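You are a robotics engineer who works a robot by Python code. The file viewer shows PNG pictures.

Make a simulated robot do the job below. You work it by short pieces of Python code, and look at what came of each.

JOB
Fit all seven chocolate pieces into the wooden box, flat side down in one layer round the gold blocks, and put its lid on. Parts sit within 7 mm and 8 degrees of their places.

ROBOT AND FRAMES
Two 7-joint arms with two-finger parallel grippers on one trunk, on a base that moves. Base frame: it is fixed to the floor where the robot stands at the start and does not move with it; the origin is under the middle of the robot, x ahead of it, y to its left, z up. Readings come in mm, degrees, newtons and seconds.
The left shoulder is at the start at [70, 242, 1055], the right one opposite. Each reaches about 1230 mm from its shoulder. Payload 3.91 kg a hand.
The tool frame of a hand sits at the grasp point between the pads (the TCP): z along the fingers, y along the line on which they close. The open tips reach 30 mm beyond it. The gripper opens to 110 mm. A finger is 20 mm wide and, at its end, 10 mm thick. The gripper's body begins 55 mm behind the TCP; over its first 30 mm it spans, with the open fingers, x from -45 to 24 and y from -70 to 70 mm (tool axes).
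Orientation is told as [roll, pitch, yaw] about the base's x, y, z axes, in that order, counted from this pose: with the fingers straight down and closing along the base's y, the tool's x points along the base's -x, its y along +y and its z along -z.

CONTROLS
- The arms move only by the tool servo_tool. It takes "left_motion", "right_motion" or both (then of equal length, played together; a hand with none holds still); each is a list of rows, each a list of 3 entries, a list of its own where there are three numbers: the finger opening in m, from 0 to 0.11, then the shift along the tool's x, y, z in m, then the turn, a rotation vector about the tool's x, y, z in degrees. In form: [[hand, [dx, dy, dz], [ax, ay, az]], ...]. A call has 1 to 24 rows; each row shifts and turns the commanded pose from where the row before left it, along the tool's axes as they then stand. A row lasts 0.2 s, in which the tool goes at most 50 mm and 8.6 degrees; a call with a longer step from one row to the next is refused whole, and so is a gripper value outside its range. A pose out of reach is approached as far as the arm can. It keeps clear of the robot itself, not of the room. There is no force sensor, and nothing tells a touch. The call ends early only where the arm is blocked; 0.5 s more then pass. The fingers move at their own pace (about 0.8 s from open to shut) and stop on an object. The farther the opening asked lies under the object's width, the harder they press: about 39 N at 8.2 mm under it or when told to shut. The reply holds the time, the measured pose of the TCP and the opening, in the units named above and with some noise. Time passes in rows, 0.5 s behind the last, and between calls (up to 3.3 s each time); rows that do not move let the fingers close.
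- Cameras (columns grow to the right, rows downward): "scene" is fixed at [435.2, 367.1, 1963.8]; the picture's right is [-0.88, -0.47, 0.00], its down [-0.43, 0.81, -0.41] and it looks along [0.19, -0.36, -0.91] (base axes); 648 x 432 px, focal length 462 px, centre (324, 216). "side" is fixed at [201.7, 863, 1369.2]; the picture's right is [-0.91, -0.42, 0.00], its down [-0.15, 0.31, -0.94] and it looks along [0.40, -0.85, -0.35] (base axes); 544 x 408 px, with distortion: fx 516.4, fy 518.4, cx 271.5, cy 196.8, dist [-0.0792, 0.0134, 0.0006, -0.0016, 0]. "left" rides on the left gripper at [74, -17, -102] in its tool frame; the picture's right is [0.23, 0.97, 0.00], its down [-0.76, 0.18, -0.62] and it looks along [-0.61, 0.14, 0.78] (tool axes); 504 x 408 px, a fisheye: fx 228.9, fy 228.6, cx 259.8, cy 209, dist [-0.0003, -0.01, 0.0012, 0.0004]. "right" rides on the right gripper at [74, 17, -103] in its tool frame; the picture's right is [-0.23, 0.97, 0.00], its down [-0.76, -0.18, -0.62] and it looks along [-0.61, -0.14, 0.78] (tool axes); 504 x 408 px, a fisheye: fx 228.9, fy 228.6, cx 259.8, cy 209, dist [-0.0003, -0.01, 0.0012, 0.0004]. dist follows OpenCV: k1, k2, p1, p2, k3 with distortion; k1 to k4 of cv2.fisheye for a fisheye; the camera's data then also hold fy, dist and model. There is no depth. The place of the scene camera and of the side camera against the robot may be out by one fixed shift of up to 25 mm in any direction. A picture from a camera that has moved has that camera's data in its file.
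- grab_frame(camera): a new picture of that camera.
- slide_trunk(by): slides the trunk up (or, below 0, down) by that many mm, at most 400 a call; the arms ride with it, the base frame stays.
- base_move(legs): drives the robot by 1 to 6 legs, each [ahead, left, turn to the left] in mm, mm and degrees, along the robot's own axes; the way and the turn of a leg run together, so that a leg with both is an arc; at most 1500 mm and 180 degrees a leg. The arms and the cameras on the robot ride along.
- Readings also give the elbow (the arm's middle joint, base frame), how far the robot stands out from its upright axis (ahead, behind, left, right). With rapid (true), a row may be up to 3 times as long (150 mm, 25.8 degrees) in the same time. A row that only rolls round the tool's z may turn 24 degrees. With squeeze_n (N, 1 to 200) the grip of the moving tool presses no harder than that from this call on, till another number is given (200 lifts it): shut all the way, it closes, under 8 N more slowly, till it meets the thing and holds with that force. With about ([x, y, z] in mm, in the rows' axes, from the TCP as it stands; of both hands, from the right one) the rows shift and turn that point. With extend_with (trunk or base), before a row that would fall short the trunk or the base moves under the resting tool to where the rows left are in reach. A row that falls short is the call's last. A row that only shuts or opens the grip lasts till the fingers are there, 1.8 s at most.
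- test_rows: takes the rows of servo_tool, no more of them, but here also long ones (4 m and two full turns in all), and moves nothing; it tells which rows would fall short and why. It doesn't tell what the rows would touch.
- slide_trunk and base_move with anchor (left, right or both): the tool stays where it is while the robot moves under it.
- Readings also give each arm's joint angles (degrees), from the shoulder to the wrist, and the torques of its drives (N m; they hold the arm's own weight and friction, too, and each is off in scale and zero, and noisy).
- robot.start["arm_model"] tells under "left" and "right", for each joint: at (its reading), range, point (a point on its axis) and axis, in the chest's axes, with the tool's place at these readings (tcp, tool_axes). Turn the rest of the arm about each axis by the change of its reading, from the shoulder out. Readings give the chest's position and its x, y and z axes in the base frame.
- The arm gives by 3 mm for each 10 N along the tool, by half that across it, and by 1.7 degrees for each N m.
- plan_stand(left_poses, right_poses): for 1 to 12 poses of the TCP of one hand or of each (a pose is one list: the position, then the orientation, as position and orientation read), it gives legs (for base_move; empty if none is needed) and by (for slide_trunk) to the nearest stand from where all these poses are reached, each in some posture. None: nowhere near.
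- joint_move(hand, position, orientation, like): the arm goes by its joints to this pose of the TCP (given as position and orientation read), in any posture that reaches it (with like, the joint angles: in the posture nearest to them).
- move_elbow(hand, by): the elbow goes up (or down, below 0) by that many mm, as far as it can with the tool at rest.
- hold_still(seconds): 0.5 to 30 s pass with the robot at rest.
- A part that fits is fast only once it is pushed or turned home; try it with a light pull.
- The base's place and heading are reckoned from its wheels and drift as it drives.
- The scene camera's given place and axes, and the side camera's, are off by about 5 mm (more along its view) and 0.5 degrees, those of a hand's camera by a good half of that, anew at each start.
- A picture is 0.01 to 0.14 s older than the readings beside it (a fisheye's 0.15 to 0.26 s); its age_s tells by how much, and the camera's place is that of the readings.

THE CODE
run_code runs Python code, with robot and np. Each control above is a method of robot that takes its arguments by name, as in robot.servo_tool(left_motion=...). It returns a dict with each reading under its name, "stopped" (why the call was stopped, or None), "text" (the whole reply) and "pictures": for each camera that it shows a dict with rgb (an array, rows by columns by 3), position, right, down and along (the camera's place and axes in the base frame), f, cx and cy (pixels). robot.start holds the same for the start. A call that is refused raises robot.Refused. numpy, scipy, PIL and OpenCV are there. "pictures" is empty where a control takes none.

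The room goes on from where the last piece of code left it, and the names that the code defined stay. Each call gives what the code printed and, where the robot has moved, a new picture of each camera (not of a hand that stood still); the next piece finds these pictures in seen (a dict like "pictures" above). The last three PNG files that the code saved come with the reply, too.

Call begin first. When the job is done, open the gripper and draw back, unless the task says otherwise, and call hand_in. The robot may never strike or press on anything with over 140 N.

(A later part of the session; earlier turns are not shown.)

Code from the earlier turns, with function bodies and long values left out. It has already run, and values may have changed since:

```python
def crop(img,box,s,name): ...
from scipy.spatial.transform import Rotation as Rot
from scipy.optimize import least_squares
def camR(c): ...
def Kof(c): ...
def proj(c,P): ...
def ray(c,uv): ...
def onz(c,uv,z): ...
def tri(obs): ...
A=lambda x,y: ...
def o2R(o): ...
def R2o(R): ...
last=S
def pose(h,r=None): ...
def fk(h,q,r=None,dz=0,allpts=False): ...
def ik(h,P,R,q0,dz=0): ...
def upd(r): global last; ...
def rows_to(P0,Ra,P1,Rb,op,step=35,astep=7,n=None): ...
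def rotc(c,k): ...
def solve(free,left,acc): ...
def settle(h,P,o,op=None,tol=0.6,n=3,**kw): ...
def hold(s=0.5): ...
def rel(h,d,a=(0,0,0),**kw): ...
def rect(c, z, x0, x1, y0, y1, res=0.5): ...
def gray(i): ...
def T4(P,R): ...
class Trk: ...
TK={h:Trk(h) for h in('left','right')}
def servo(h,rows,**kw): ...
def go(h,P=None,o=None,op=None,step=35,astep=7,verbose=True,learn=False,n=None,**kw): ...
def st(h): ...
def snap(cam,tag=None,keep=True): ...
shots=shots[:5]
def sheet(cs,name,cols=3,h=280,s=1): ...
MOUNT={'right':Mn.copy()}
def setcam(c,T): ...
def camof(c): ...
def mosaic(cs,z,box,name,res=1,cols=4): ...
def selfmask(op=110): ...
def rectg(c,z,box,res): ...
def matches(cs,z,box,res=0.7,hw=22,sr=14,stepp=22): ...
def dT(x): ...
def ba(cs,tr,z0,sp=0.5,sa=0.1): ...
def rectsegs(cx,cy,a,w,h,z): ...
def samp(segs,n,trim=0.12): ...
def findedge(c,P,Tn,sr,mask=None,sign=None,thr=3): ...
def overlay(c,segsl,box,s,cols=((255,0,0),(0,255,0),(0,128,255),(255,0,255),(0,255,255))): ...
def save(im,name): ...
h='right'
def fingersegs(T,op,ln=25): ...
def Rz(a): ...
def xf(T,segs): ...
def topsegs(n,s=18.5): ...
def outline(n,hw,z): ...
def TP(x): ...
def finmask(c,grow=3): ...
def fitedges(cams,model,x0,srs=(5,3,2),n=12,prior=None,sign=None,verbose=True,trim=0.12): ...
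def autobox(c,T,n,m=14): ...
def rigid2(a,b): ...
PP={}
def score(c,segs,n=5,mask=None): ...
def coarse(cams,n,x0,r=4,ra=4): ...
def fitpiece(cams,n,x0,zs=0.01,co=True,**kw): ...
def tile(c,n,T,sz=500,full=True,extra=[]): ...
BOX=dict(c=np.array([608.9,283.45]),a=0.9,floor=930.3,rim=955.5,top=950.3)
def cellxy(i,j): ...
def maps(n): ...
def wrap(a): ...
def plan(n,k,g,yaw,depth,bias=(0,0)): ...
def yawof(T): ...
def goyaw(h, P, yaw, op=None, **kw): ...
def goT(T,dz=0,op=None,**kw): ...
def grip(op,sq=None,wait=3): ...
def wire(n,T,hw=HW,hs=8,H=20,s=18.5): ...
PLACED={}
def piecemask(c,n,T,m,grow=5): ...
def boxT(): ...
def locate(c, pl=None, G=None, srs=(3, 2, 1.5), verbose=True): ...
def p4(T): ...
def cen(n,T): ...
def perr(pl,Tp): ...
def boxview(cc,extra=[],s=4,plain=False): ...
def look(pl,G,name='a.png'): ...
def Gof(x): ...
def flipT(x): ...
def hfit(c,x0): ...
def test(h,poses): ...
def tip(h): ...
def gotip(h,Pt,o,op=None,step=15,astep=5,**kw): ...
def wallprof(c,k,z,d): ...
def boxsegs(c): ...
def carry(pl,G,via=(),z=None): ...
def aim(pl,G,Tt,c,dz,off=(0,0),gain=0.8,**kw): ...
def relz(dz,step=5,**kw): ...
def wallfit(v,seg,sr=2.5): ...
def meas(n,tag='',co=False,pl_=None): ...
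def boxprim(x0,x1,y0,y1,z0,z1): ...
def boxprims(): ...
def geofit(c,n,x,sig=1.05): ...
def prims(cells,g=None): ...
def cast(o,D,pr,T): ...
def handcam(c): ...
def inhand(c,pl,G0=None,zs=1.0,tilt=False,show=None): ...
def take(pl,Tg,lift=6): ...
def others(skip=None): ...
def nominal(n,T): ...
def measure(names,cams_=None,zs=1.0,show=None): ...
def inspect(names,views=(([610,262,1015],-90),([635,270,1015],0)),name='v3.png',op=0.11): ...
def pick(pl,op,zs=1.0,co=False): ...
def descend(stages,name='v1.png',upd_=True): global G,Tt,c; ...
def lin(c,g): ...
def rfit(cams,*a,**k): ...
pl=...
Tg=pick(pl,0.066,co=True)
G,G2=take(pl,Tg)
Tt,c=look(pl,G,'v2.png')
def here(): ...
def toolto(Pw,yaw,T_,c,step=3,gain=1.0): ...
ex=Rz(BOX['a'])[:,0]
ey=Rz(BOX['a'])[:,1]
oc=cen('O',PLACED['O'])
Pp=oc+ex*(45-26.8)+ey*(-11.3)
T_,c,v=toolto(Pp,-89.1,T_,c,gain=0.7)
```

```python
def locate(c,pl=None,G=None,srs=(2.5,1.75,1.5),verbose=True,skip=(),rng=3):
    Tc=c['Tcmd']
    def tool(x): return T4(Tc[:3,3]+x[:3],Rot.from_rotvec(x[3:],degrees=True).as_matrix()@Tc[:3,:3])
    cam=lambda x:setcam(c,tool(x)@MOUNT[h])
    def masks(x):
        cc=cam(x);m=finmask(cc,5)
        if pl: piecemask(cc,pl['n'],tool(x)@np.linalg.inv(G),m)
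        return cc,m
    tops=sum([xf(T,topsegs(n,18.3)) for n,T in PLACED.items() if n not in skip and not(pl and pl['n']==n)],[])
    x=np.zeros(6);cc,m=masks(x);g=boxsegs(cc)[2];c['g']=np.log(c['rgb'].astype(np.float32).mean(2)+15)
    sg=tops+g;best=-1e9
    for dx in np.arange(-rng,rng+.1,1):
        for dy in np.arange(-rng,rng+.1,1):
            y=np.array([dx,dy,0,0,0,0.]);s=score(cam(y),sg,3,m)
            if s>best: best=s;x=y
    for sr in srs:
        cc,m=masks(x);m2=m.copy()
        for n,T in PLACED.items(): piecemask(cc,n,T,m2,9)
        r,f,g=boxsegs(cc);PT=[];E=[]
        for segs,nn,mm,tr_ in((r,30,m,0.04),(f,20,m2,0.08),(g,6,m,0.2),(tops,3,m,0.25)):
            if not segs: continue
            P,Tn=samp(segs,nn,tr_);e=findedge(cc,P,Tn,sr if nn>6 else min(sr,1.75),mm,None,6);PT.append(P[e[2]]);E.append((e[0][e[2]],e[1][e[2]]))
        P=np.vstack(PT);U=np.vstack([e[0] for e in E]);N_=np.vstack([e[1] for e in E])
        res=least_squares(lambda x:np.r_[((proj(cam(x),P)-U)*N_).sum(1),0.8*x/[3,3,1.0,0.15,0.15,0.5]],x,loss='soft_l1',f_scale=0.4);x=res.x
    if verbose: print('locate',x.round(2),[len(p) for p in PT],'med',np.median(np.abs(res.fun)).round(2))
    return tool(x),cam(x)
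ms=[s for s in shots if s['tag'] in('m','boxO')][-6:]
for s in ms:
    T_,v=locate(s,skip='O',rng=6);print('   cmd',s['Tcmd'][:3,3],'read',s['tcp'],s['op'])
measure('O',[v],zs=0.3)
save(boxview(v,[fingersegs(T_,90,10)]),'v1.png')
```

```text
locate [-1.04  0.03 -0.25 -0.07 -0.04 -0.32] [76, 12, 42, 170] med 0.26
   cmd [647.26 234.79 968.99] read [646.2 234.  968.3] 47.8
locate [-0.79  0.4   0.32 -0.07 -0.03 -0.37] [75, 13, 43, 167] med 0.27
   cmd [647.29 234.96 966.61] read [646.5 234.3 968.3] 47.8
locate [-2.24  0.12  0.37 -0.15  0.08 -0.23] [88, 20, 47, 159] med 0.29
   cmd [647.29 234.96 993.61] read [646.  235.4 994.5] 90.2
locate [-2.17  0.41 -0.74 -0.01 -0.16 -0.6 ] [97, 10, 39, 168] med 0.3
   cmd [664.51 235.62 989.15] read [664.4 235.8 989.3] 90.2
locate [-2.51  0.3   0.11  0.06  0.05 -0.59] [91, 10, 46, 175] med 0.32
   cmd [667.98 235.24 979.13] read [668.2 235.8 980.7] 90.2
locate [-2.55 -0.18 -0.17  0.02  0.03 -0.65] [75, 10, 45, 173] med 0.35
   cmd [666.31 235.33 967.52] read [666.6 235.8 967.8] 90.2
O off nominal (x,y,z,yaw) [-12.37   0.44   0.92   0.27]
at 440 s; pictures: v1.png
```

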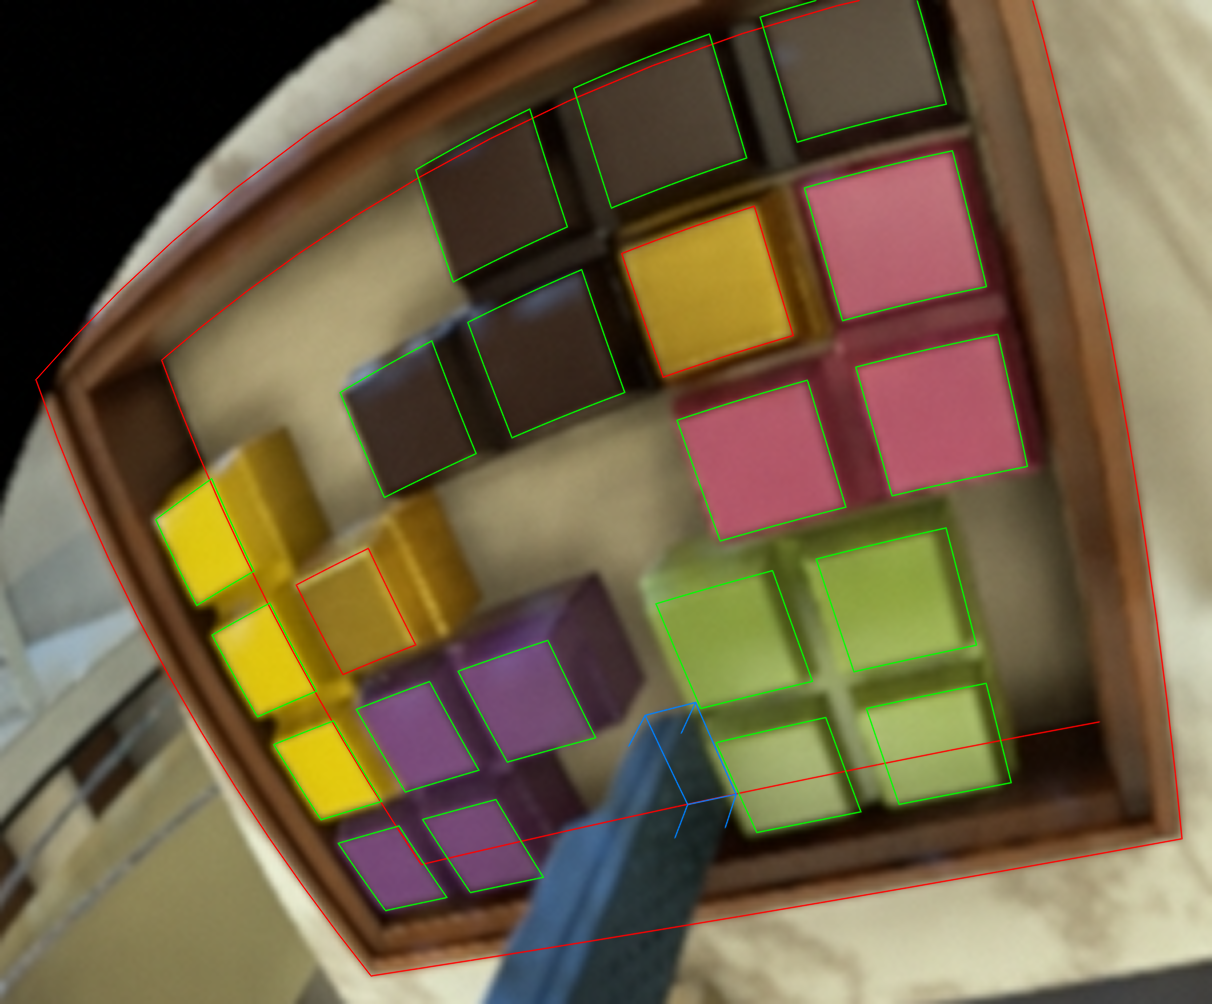

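```python
def rereg(T_,c):
    # move the box model so that it agrees with the tracked hand pose
    Tc=c['Tcmd'];da=(yawof(Tc)-yawof(T_)+180)%360-180;M=T4([*Tc[:2,3],0],Rz(da))@T4([*(-T_[:2,3]),0],np.eye(3))
    BOX['c']=(M@np.r_[BOX['c'],0,1])[:2];BOX['a']+=da
    for n in PLACED: PLACED[n]=M@PLACED[n]
    print('box now',BOX['c'],BOX['a'])
rereg(T_,ms[-1])
ex=Rz(BOX['a'])[:,0];ey=Rz(BOX['a'])[:,1]
def here(skip=(),verbose=False):
    hold();c=snap(h,'m');T_,v=locate(c,verbose=verbose,skip=skip);return T_,c,v
def mO(n,v,guess=None):
    x=p4(PLACED[n]);x[3]=950.8
    if guess is not None: x[:2]+=guess[:2]
    PLACED[n]=TP(coarse([v],n,x,r=3,ra=2));measure(n,[v],zs=0.3)
def relb(d,step=2):
    P,R_=TK[h].pose();go(h,P+Rz(BOX['a'])@np.array(d,float),R_,step=step,verbose=False)
T_,c,v=here('O');mO('O',v)
print('gap pad to face',(cen('O',PLACED['O'])-T_[:3,3])@ex-24.3+45,'lateral',(T_[:3,3]-cen('O',PLACED['O']))@ey)
relb([7,0,0]);T_,c,v=here('O',True);mO('O',v,4*ex)
print('gap pad to face',(cen('O',PLACED['O'])-T_[:3,3])@ex-24.3+45,'lateral',(T_[:3,3]-cen('O',PLACED['O']))@ey)
save(boxview(v,[fingersegs(T_,90,10)]),'v1.png')
```

```text
box now [610.91 283.  ] 1.5472632117381635
O off nominal (x,y,z,yaw) [-14.36   0.03   0.64   0.44]
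gap pad to face 2.223762507151072 lateral -12.076453596040231
locate [0.09 0.83 0.05 0.   0.03 0.01] [71, 10, 46, 173] med 0.35
O off nominal (x,y,z,yaw) [-9.08  0.7   0.59  0.29]
gap pad to face 0.4347828753862615 lateral -11.764148926097029
at 442 s; pictures: scene, right, side, v1.png
```

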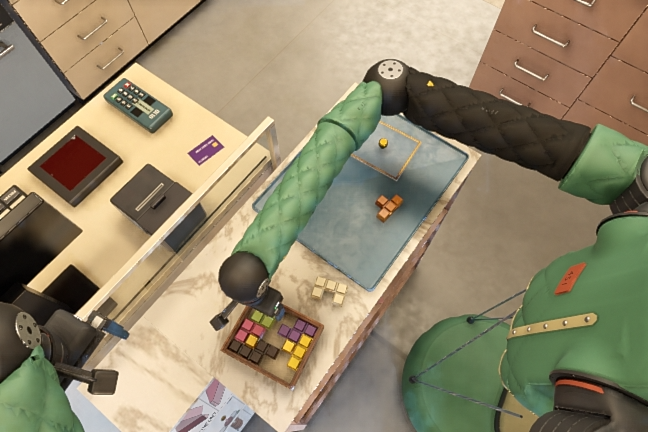

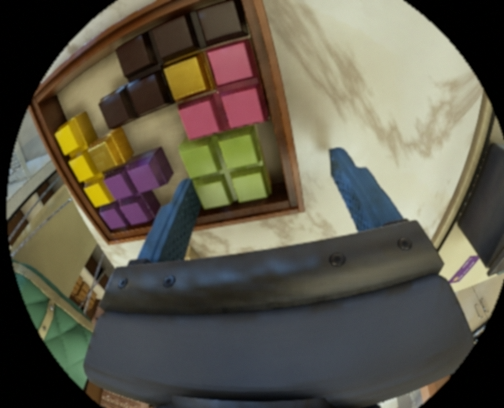

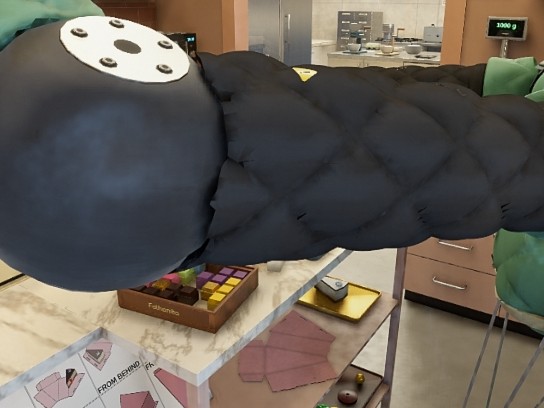

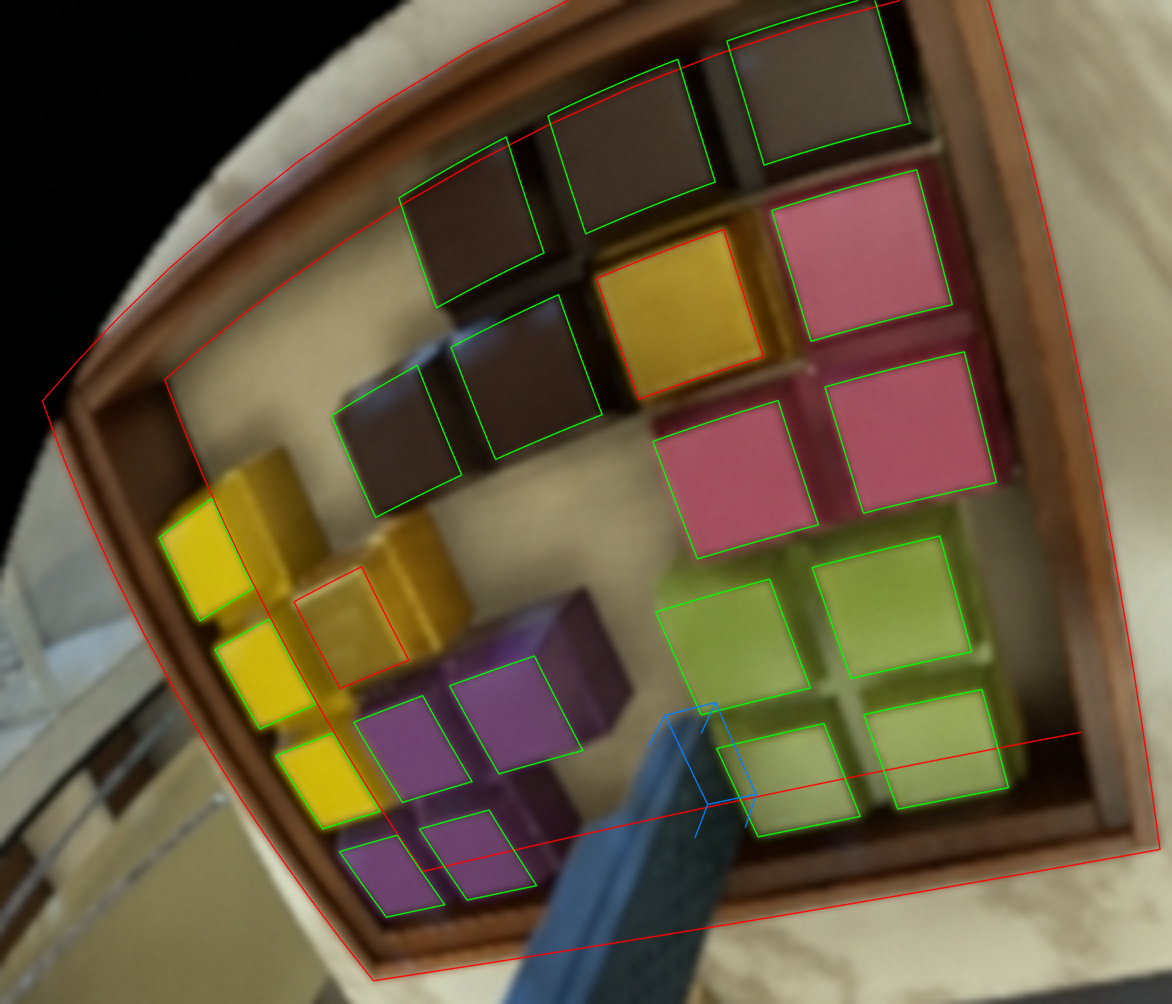

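```python
relb([-1.5,0,0]);relb([0,9,0],3);relb([7.5,0,0]);T_,c,v=here('O',True);mO('O',v,5.5*ex)
e=perr(dict(n='O',Tt=nominal('O',PLACED['O'])),PLACED['O']);gap=(cen('O',PLACED['O'])-T_[:3,3])@ex-24.3+45;print(gap)
d=0.4-e[:3]@ex+max(gap-0.3,0);print(d)
relb([d,0,0],1.2);T_,c,v=here('O',True);mO('O',v,d*ex)
save(boxview(v,[fingersegs(T_,90,10)]),'v1.png')
```

```text
locate [-0.47 -0.02  0.3   0.08  0.03 -0.05] [78, 9, 39, 159] med 0.29
O off nominal (x,y,z,yaw) [-3.64  0.88  0.69  0.1 ]
0.46506767552224915
4.176207409341821
locate [-0.22 -0.08  0.57  0.07 -0.   -0.04] [77, 10, 38, 164] med 0.35
O off nominal (x,y,z,yaw) [0.8  1.1  0.89 0.32]
at 447 s; pictures: scene, right, side, v1.png
```

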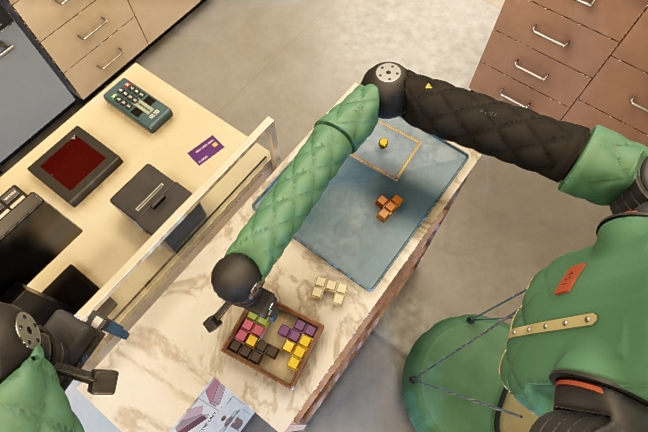

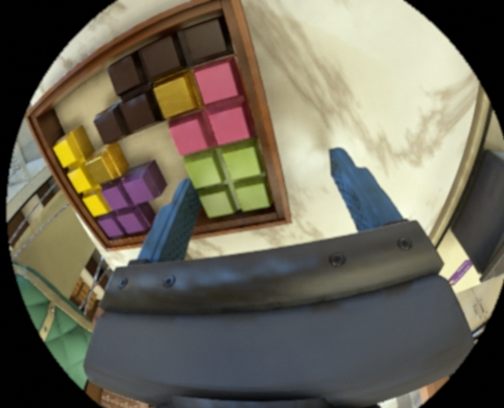

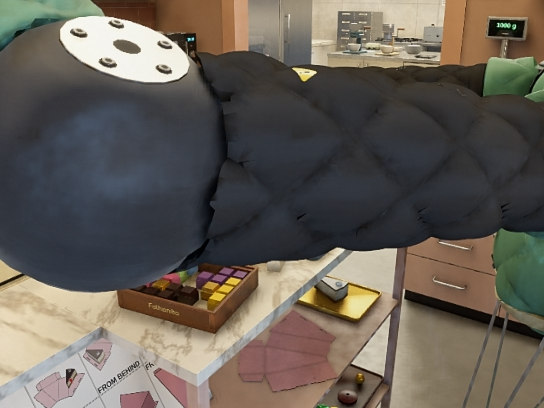

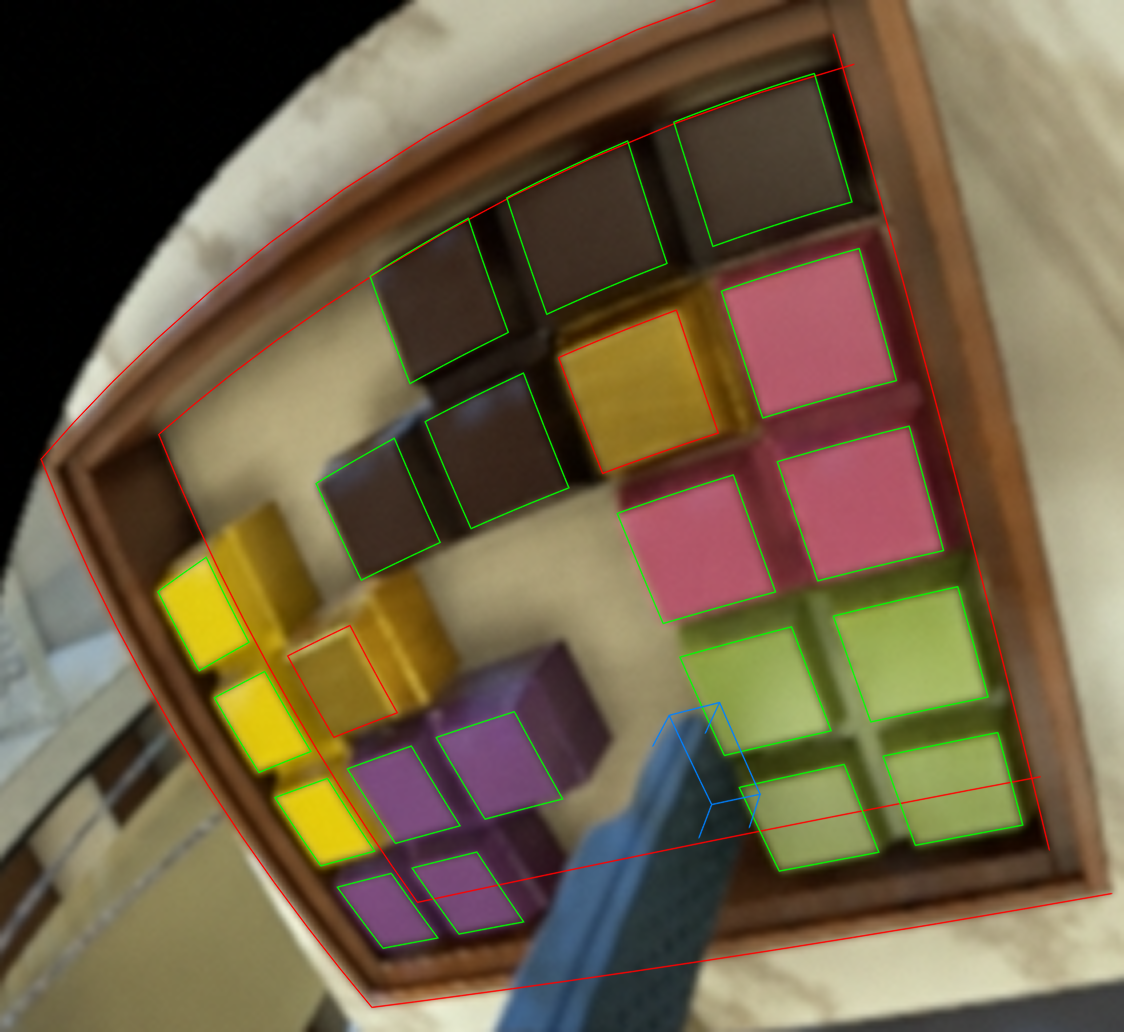

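```python
relb([-4,0,0]);relz(24,step=4);relz(24,step=8)
cc=inspect('LNISO',views=(([610,262,1015],-90),([590,280,1015],-180)))
```

```text
right cmd [679.2 244.7 991.5] [  0.    0.  -88.5] err [-0.9  0.1  0.8] [ 0.   0.  -0.4] op 90.2 [87, 6, -89, 94, -93, 91, -3]
right cmd [ 679.2  244.7 1015.5] [  0.    0.  -88.5] err [0.3 0.7 0.1] [ 0.  -0.1 -0.4] op 90.2 [88, 6, -88, 94, -92, 92, -3]
locate [ 1.19 -1.05 -0.17 -0.29  0.17  0.44] [100, 9, 48, 198] med 0.22
locate [ 0.47  0.09 -0.32 -0.01  0.39  0.33] [98, 15, 43, 218] med 0.22
L off nominal (x,y,z,yaw) [-0.05  0.28  0.29  0.14]
N off nominal (x,y,z,yaw) [ 0.7  -0.08  0.5   0.  ]
I off nominal (x,y,z,yaw) [-0.94 -0.47  0.74 -0.27]
S off nominal (x,y,z,yaw) [-0.72 -0.11  0.54  0.25]
O off nominal (x,y,z,yaw) [0.81 0.91 0.38 0.36]
at 455 s; pictures: scene, right, side, v3.png
```

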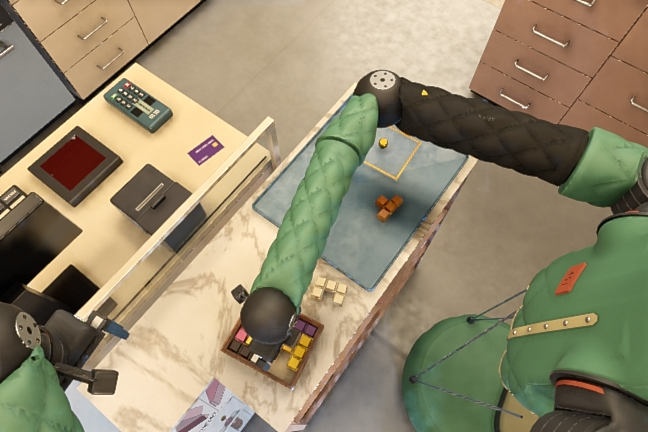

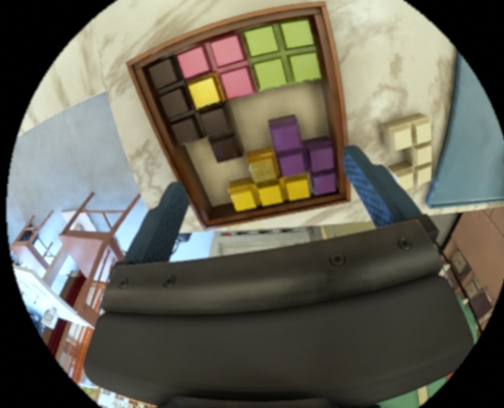

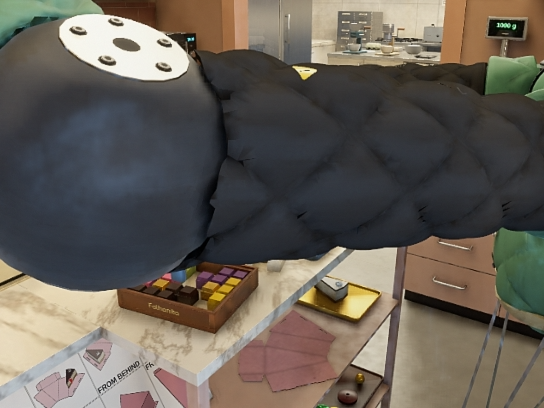

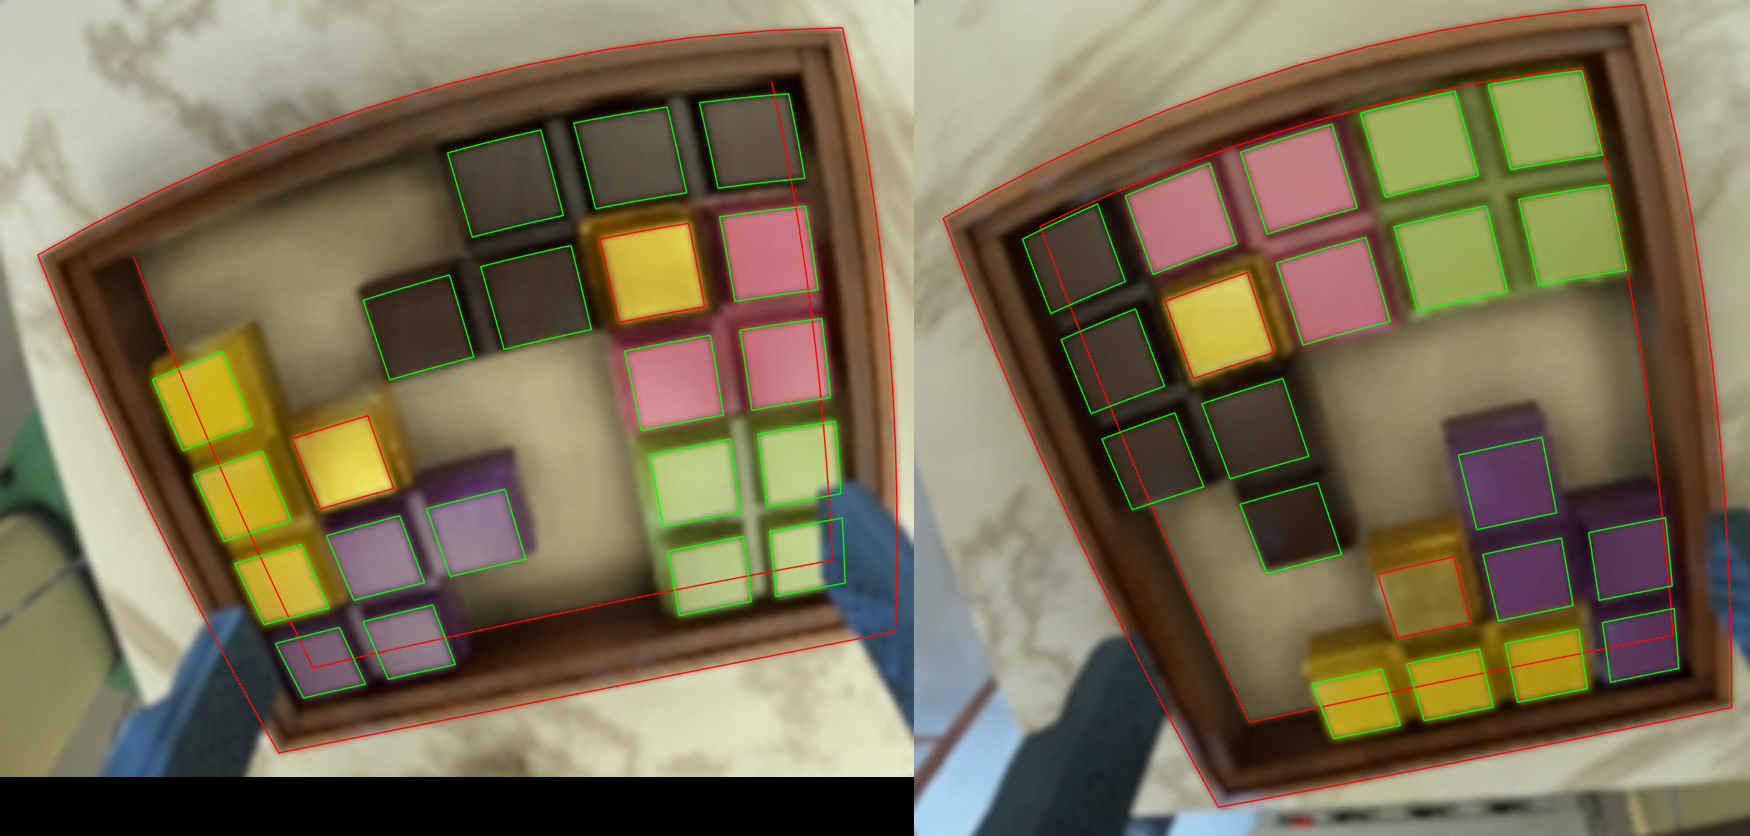

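```python
c=shots[-1];T_,v=locate(c,verbose=False);rereg(T_,c)
pl=plan('T',2,(1,3),-90,11.5,bias=(0.1,0.15))
PP['T']=np.array([526.7,-93.9,-104.2,946.3])
goyaw(h,[590,100,1030],-80,op=0.04,learn=True)
Tg=pick(pl,0.04,co=True)
G,G2=take(pl,Tg,lift=5)
hold(5);print(last['right_opening']);c=snap(h,'T');G1=inhand(c,pl,G);G2=inhand(c,pl,G,tilt=True,show='v2.png')
```

```text
box now [610.52 282.8 ] 1.2621957770895107
right cmd [ 589.8  100.  1030. ] [  0.  -0. -80.] err [-1.3 -1.   0.8] [ 0.1 -0.1  0.2] op 40.2 [88, 21, -86, 117, -91, 94, -5]
right cmd [ 545.  -124.2 1009.9] [ -0.    0.  -14.2] err [0.6 0.  1.1] [-0.   0.2  0.1] op 40.2 [86, 48, -86, 134, -92, 92, -80]
rfit [ 527.48  -91.59 -104.35  946.94] sd [0.05 0.04 0.07 0.12] last 0.04 rms [2.8]
right cmd [ 545.5 -122.   981.8] [  0.    0.  -14.3] err [ 0.5  0.7 -1.1] [-0.   0.3  0.2] op 40.2 [84, 48, -88, 133, -95, 91, -80]
rfit [ 527.51  -92.09 -104.53  946.66] sd [0.05 0.04 0.07 0.1 ] last 0.02 rms [3.1]
right cmd [ 545.4 -122.6  965.2] [  0.    0.  -14.5] err [ 0.8 -0.5 -0.1] [-0.2  0.   0.1] op 40.2 [83, 48, -88, 133, -97, 91, -80]
rfit [-24.84  25.14 -89.85 -18.49] sd [0.06 0.03 0.06 0.09] last 0.02 rms [3.1]
   in hand, against the plan: centroid [0.23 0.16 0.01] yaw 0.15
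right cmd [ 545.4 -122.6  965.2] [  0.    0.  -14.5] err [ 1.  -0.2 -0.1] [-0.3  0.2  0.1] op 22.6 [83, 48, -88, 133, -97, 91, -80]
right cmd [ 545.4 -122.6  970.2] [  0.    0.  -14.5] err [ 0.9 -1.  -0.4] [-0.3  0.1  0. ] op 22.6 [83, 48, -88, 133, -96, 91, -80]
rfit [-25.05  25.69 -90.12 -18.18] sd [0.06 0.04 0.07 0.11] last 0.04 rms [2.5]
   in hand, against the plan: centroid [-0.1   0.67  0.32] yaw -0.12
rfit [-25.24  25.65 -89.89 -18.02   0.79  -0.3 ] sd [0.07 0.04 0.09 0.11 0.18 0.17] last 0.04 rms [2.5]
   in hand, against the plan: centroid [-0.19  0.66  0.48] yaw 0.11
opening 22.6
22.6
rfit [-25.04  25.69 -90.08 -18.2 ] sd [0.06 0.04 0.07 0.11] last 0.03 rms [2.4]
   in hand, against the plan: centroid [-0.08  0.68  0.3 ] yaw -0.08
rfit [-25.17  25.64 -89.92 -18.12   0.67  -0.26] sd [0.08 0.04 0.09 0.11 0.19 0.17] last 0.02 rms [2.5]
   in hand, against the plan: centroid [-0.13  0.65  0.38] yaw 0.08
at 475 s; pictures: scene, right, side, v1.png, v2.png
```

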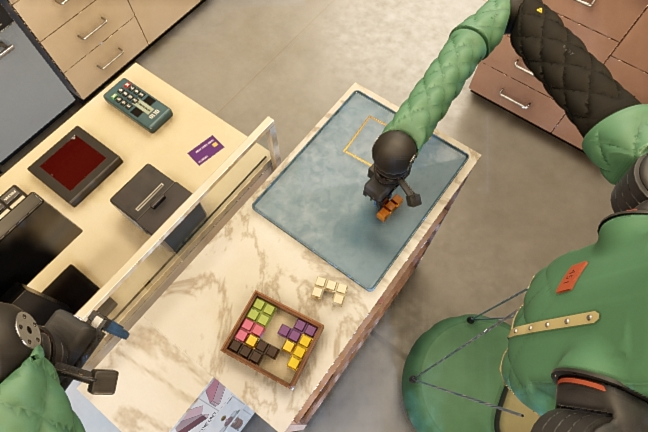

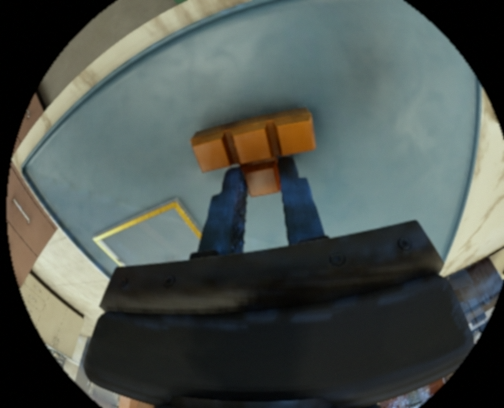

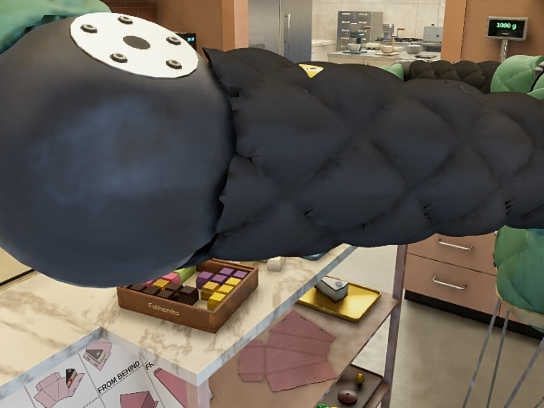

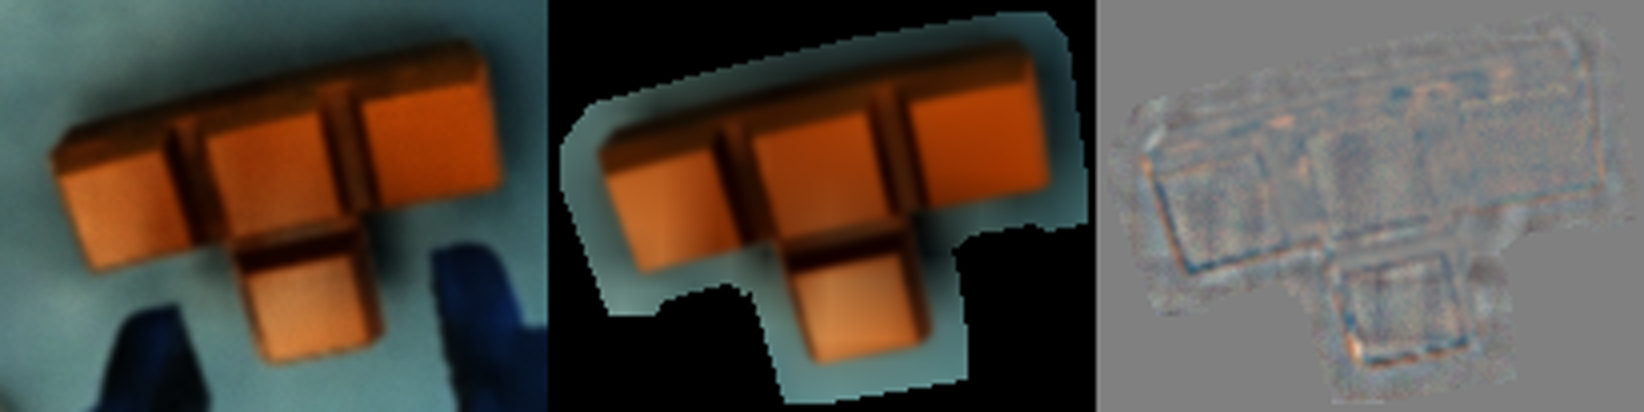

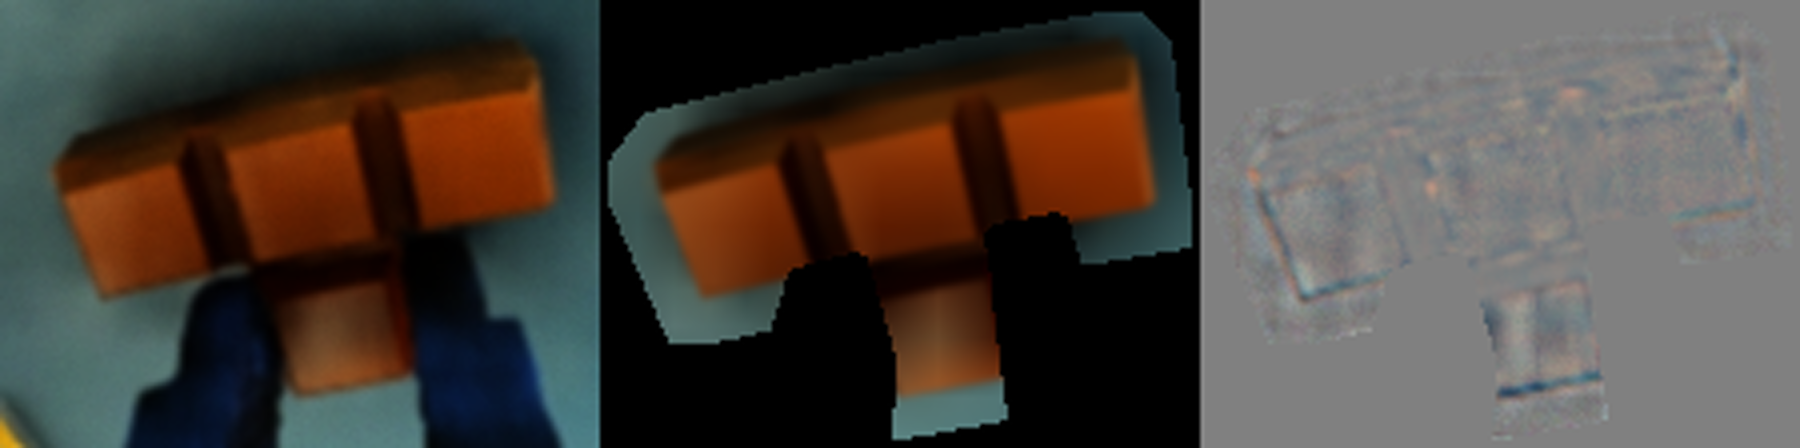

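```python
carry(pl,G,via=[(600,40),(620,180)])
Tt,c=look(pl,G,None)
aim(pl,G,Tt,c,27,(0.5,-0.5),step=6)
Tt,c=look(pl,G,'v2.png');G1=inhand(c,pl,G,zs=0.2)
ok=descend([(23.5,(0.6,-0.6)),(18.5,(0.4,-0.4)),(15,(0,0))],upd_=False);G1=inhand(c,pl,G,zs=0.2)
```

```text
right cmd [ 593.    19.1 1004.5] [  0.    0.  -39.2] err [-0.7 -0.6  1.4] [0.4 0.  0. ] op 22.6 [85, 30, -86, 122, -94, 94, -50]
right cmd [ 599.9   40.1 1004.6] [  0.    0.  -42.8] err [-0.8  1.2  0.9] [0.2 0.1 0.2] op 22.6 [85, 28, -86, 120, -94, 94, -46]
right cmd [ 618.1  166.4 1004.5] [  0.   -0.  -63.9] err [ 0.4 -0.6  1. ] [ 0.1 -0.3 -0.1] op 22.6 [85, 14, -86, 108, -95, 94, -22]
right cmd [ 619.9  179.9 1004.6] [  0.   -0.  -66.2] err [-0.1 -0.2  1.1] [-0.1 -0.3  0.1] op 22.6 [85, 13, -86, 107, -95, 94, -20]
right cmd [ 571.9  306.9 1004.8] [ -0.    0.  -88.6] err [-0.5 -0.7  2.4] [0.3 0.1 0.1] op 22.6 [84, -1, -86, 99, -96, 95, 8]
locate [-0.16 -0.19  0.28  0.16  0.06  0.19] [62, 0, 24, 135] med 0.24
piece error [-0.28 -0.2  36.67  0.2 ]
right cmd [572.5 306.7 995.2] [  0.    0.  -88.8] err [-0.2  0.3  0.8] [ 0.1  0.2 -0.1] op 22.6 [84, -1, -86, 99, -96, 94, 8]
locate [-0.06 -0.69  0.14  0.06  0.24 -0.17] [61, 0, 24, 127] med 0.22
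piece error [ 0.49 -0.94 26.87 -0.32]
rfit [-25.    25.35 -89.96 -18.19] sd [0.06 0.04 0.08 0.1 ] last 0.04 rms [9.2]
   in hand, against the plan: centroid [0.02 0.35 0.31] yaw 0.04
locate [-0.15 -0.22 -0.13  0.    0.24  0.03] [51, 0, 30, 124] med 0.24
piece error [ 0.35 -0.23 23.24  0.1 ]
locate [-0.02 -0.47  0.39  0.01  0.17  0.12] [53, 0, 31, 119] med 0.24
piece error [ 0.46 -0.6  19.02  0.12]
locate [-0.58 -0.06 -0.01  0.03  0.17  0.16] [51, 0, 32, 114] med 0.2
piece error [-0.48  0.24 14.6   0.08]
rfit [-25.19  25.38 -89.74 -18.11] sd [0.08 0.04 0.11 0.1 ] last 0.03 rms [8.8]
   in hand, against the plan: centroid [-0.08  0.4   0.39] yaw 0.26
at 490 s; pictures: scene, right, side, v2.png, v1.png
```

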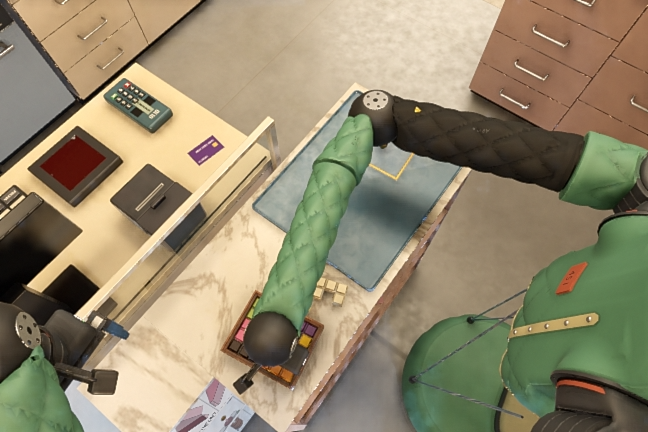

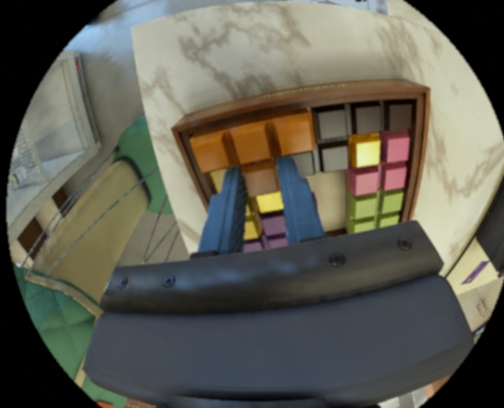

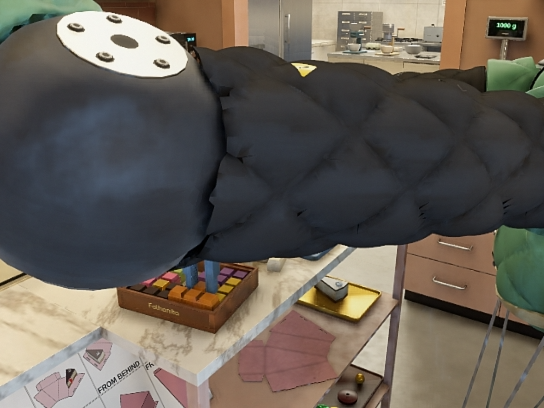

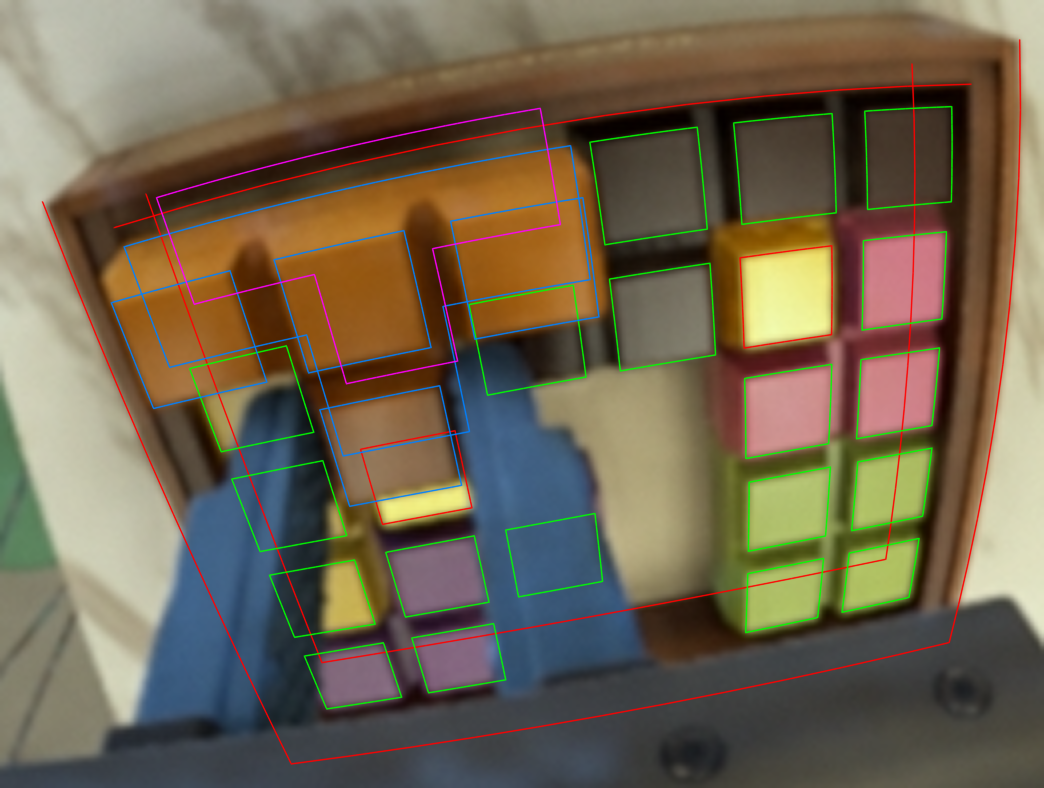

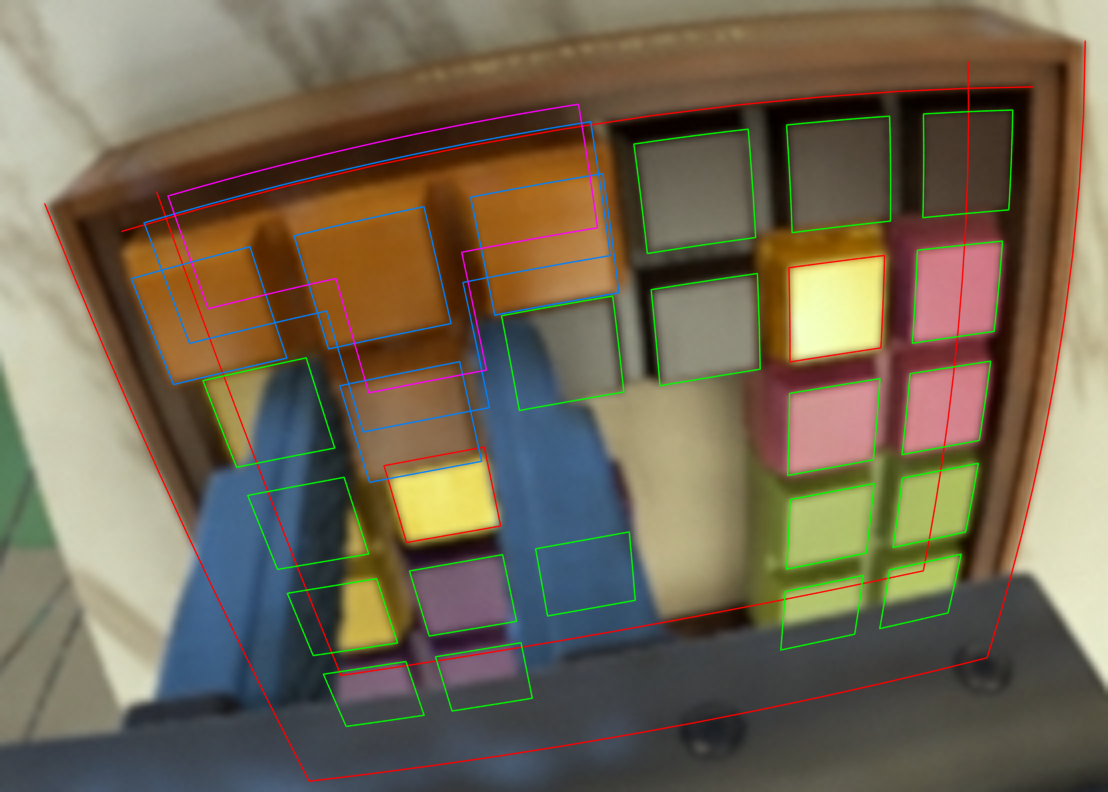

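```python
G=Gof([-25.1,25.45,-89.95,-18.2])
if descend([(12.8,(0,0))],upd_=False):
    grip(0.033);PLACED['T']=pl['Tt'].copy()
    relz(12,step=4);relz(24,step=8)
    cc=inspect('TNI',views=(([590,275,1015],-90),([570,290,1015],-180)))
```

```text
locate [-0.23 -0.41 -0.06  0.02  0.19 -0.11] [50, 0, 33, 112] med 0.21
piece error [ 0.19 -0.28 12.76 -0.2 ]
right cmd [572.5 307.2 993.3] [  0.    0.  -88.9] err [ 0.6 -0.9  0.5] [ 0.1 -0.1 -0.1] op 32.9 [84, -1, -86, 99, -96, 94, 8]
right cmd [ 572.5  307.2 1017.3] [  0.    0.  -88.9] err [0.8 0.1 1.1] [ 0.2 -0.1 -0.1] op 32.9 [85, -1, -85, 99, -95, 95, 9]
locate [ 0.11 -0.7  -0.4  -0.2   0.24 -0.06] [105, 6, 48, 236] med 0.23
locate [ 0.58 -0.05  0.01 -0.22  0.26  0.3 ] [89, 6, 48, 250] med 0.23
T off nominal (x,y,z,yaw) [-0.12  0.14  0.63 -0.34]
N off nominal (x,y,z,yaw) [ 0.72 -0.12  0.51  0.04]
I off nominal (x,y,z,yaw) [-0.91 -0.41  0.68 -0.37]
at 500 s; pictures: scene, right, side, v1.png, v3.png
```

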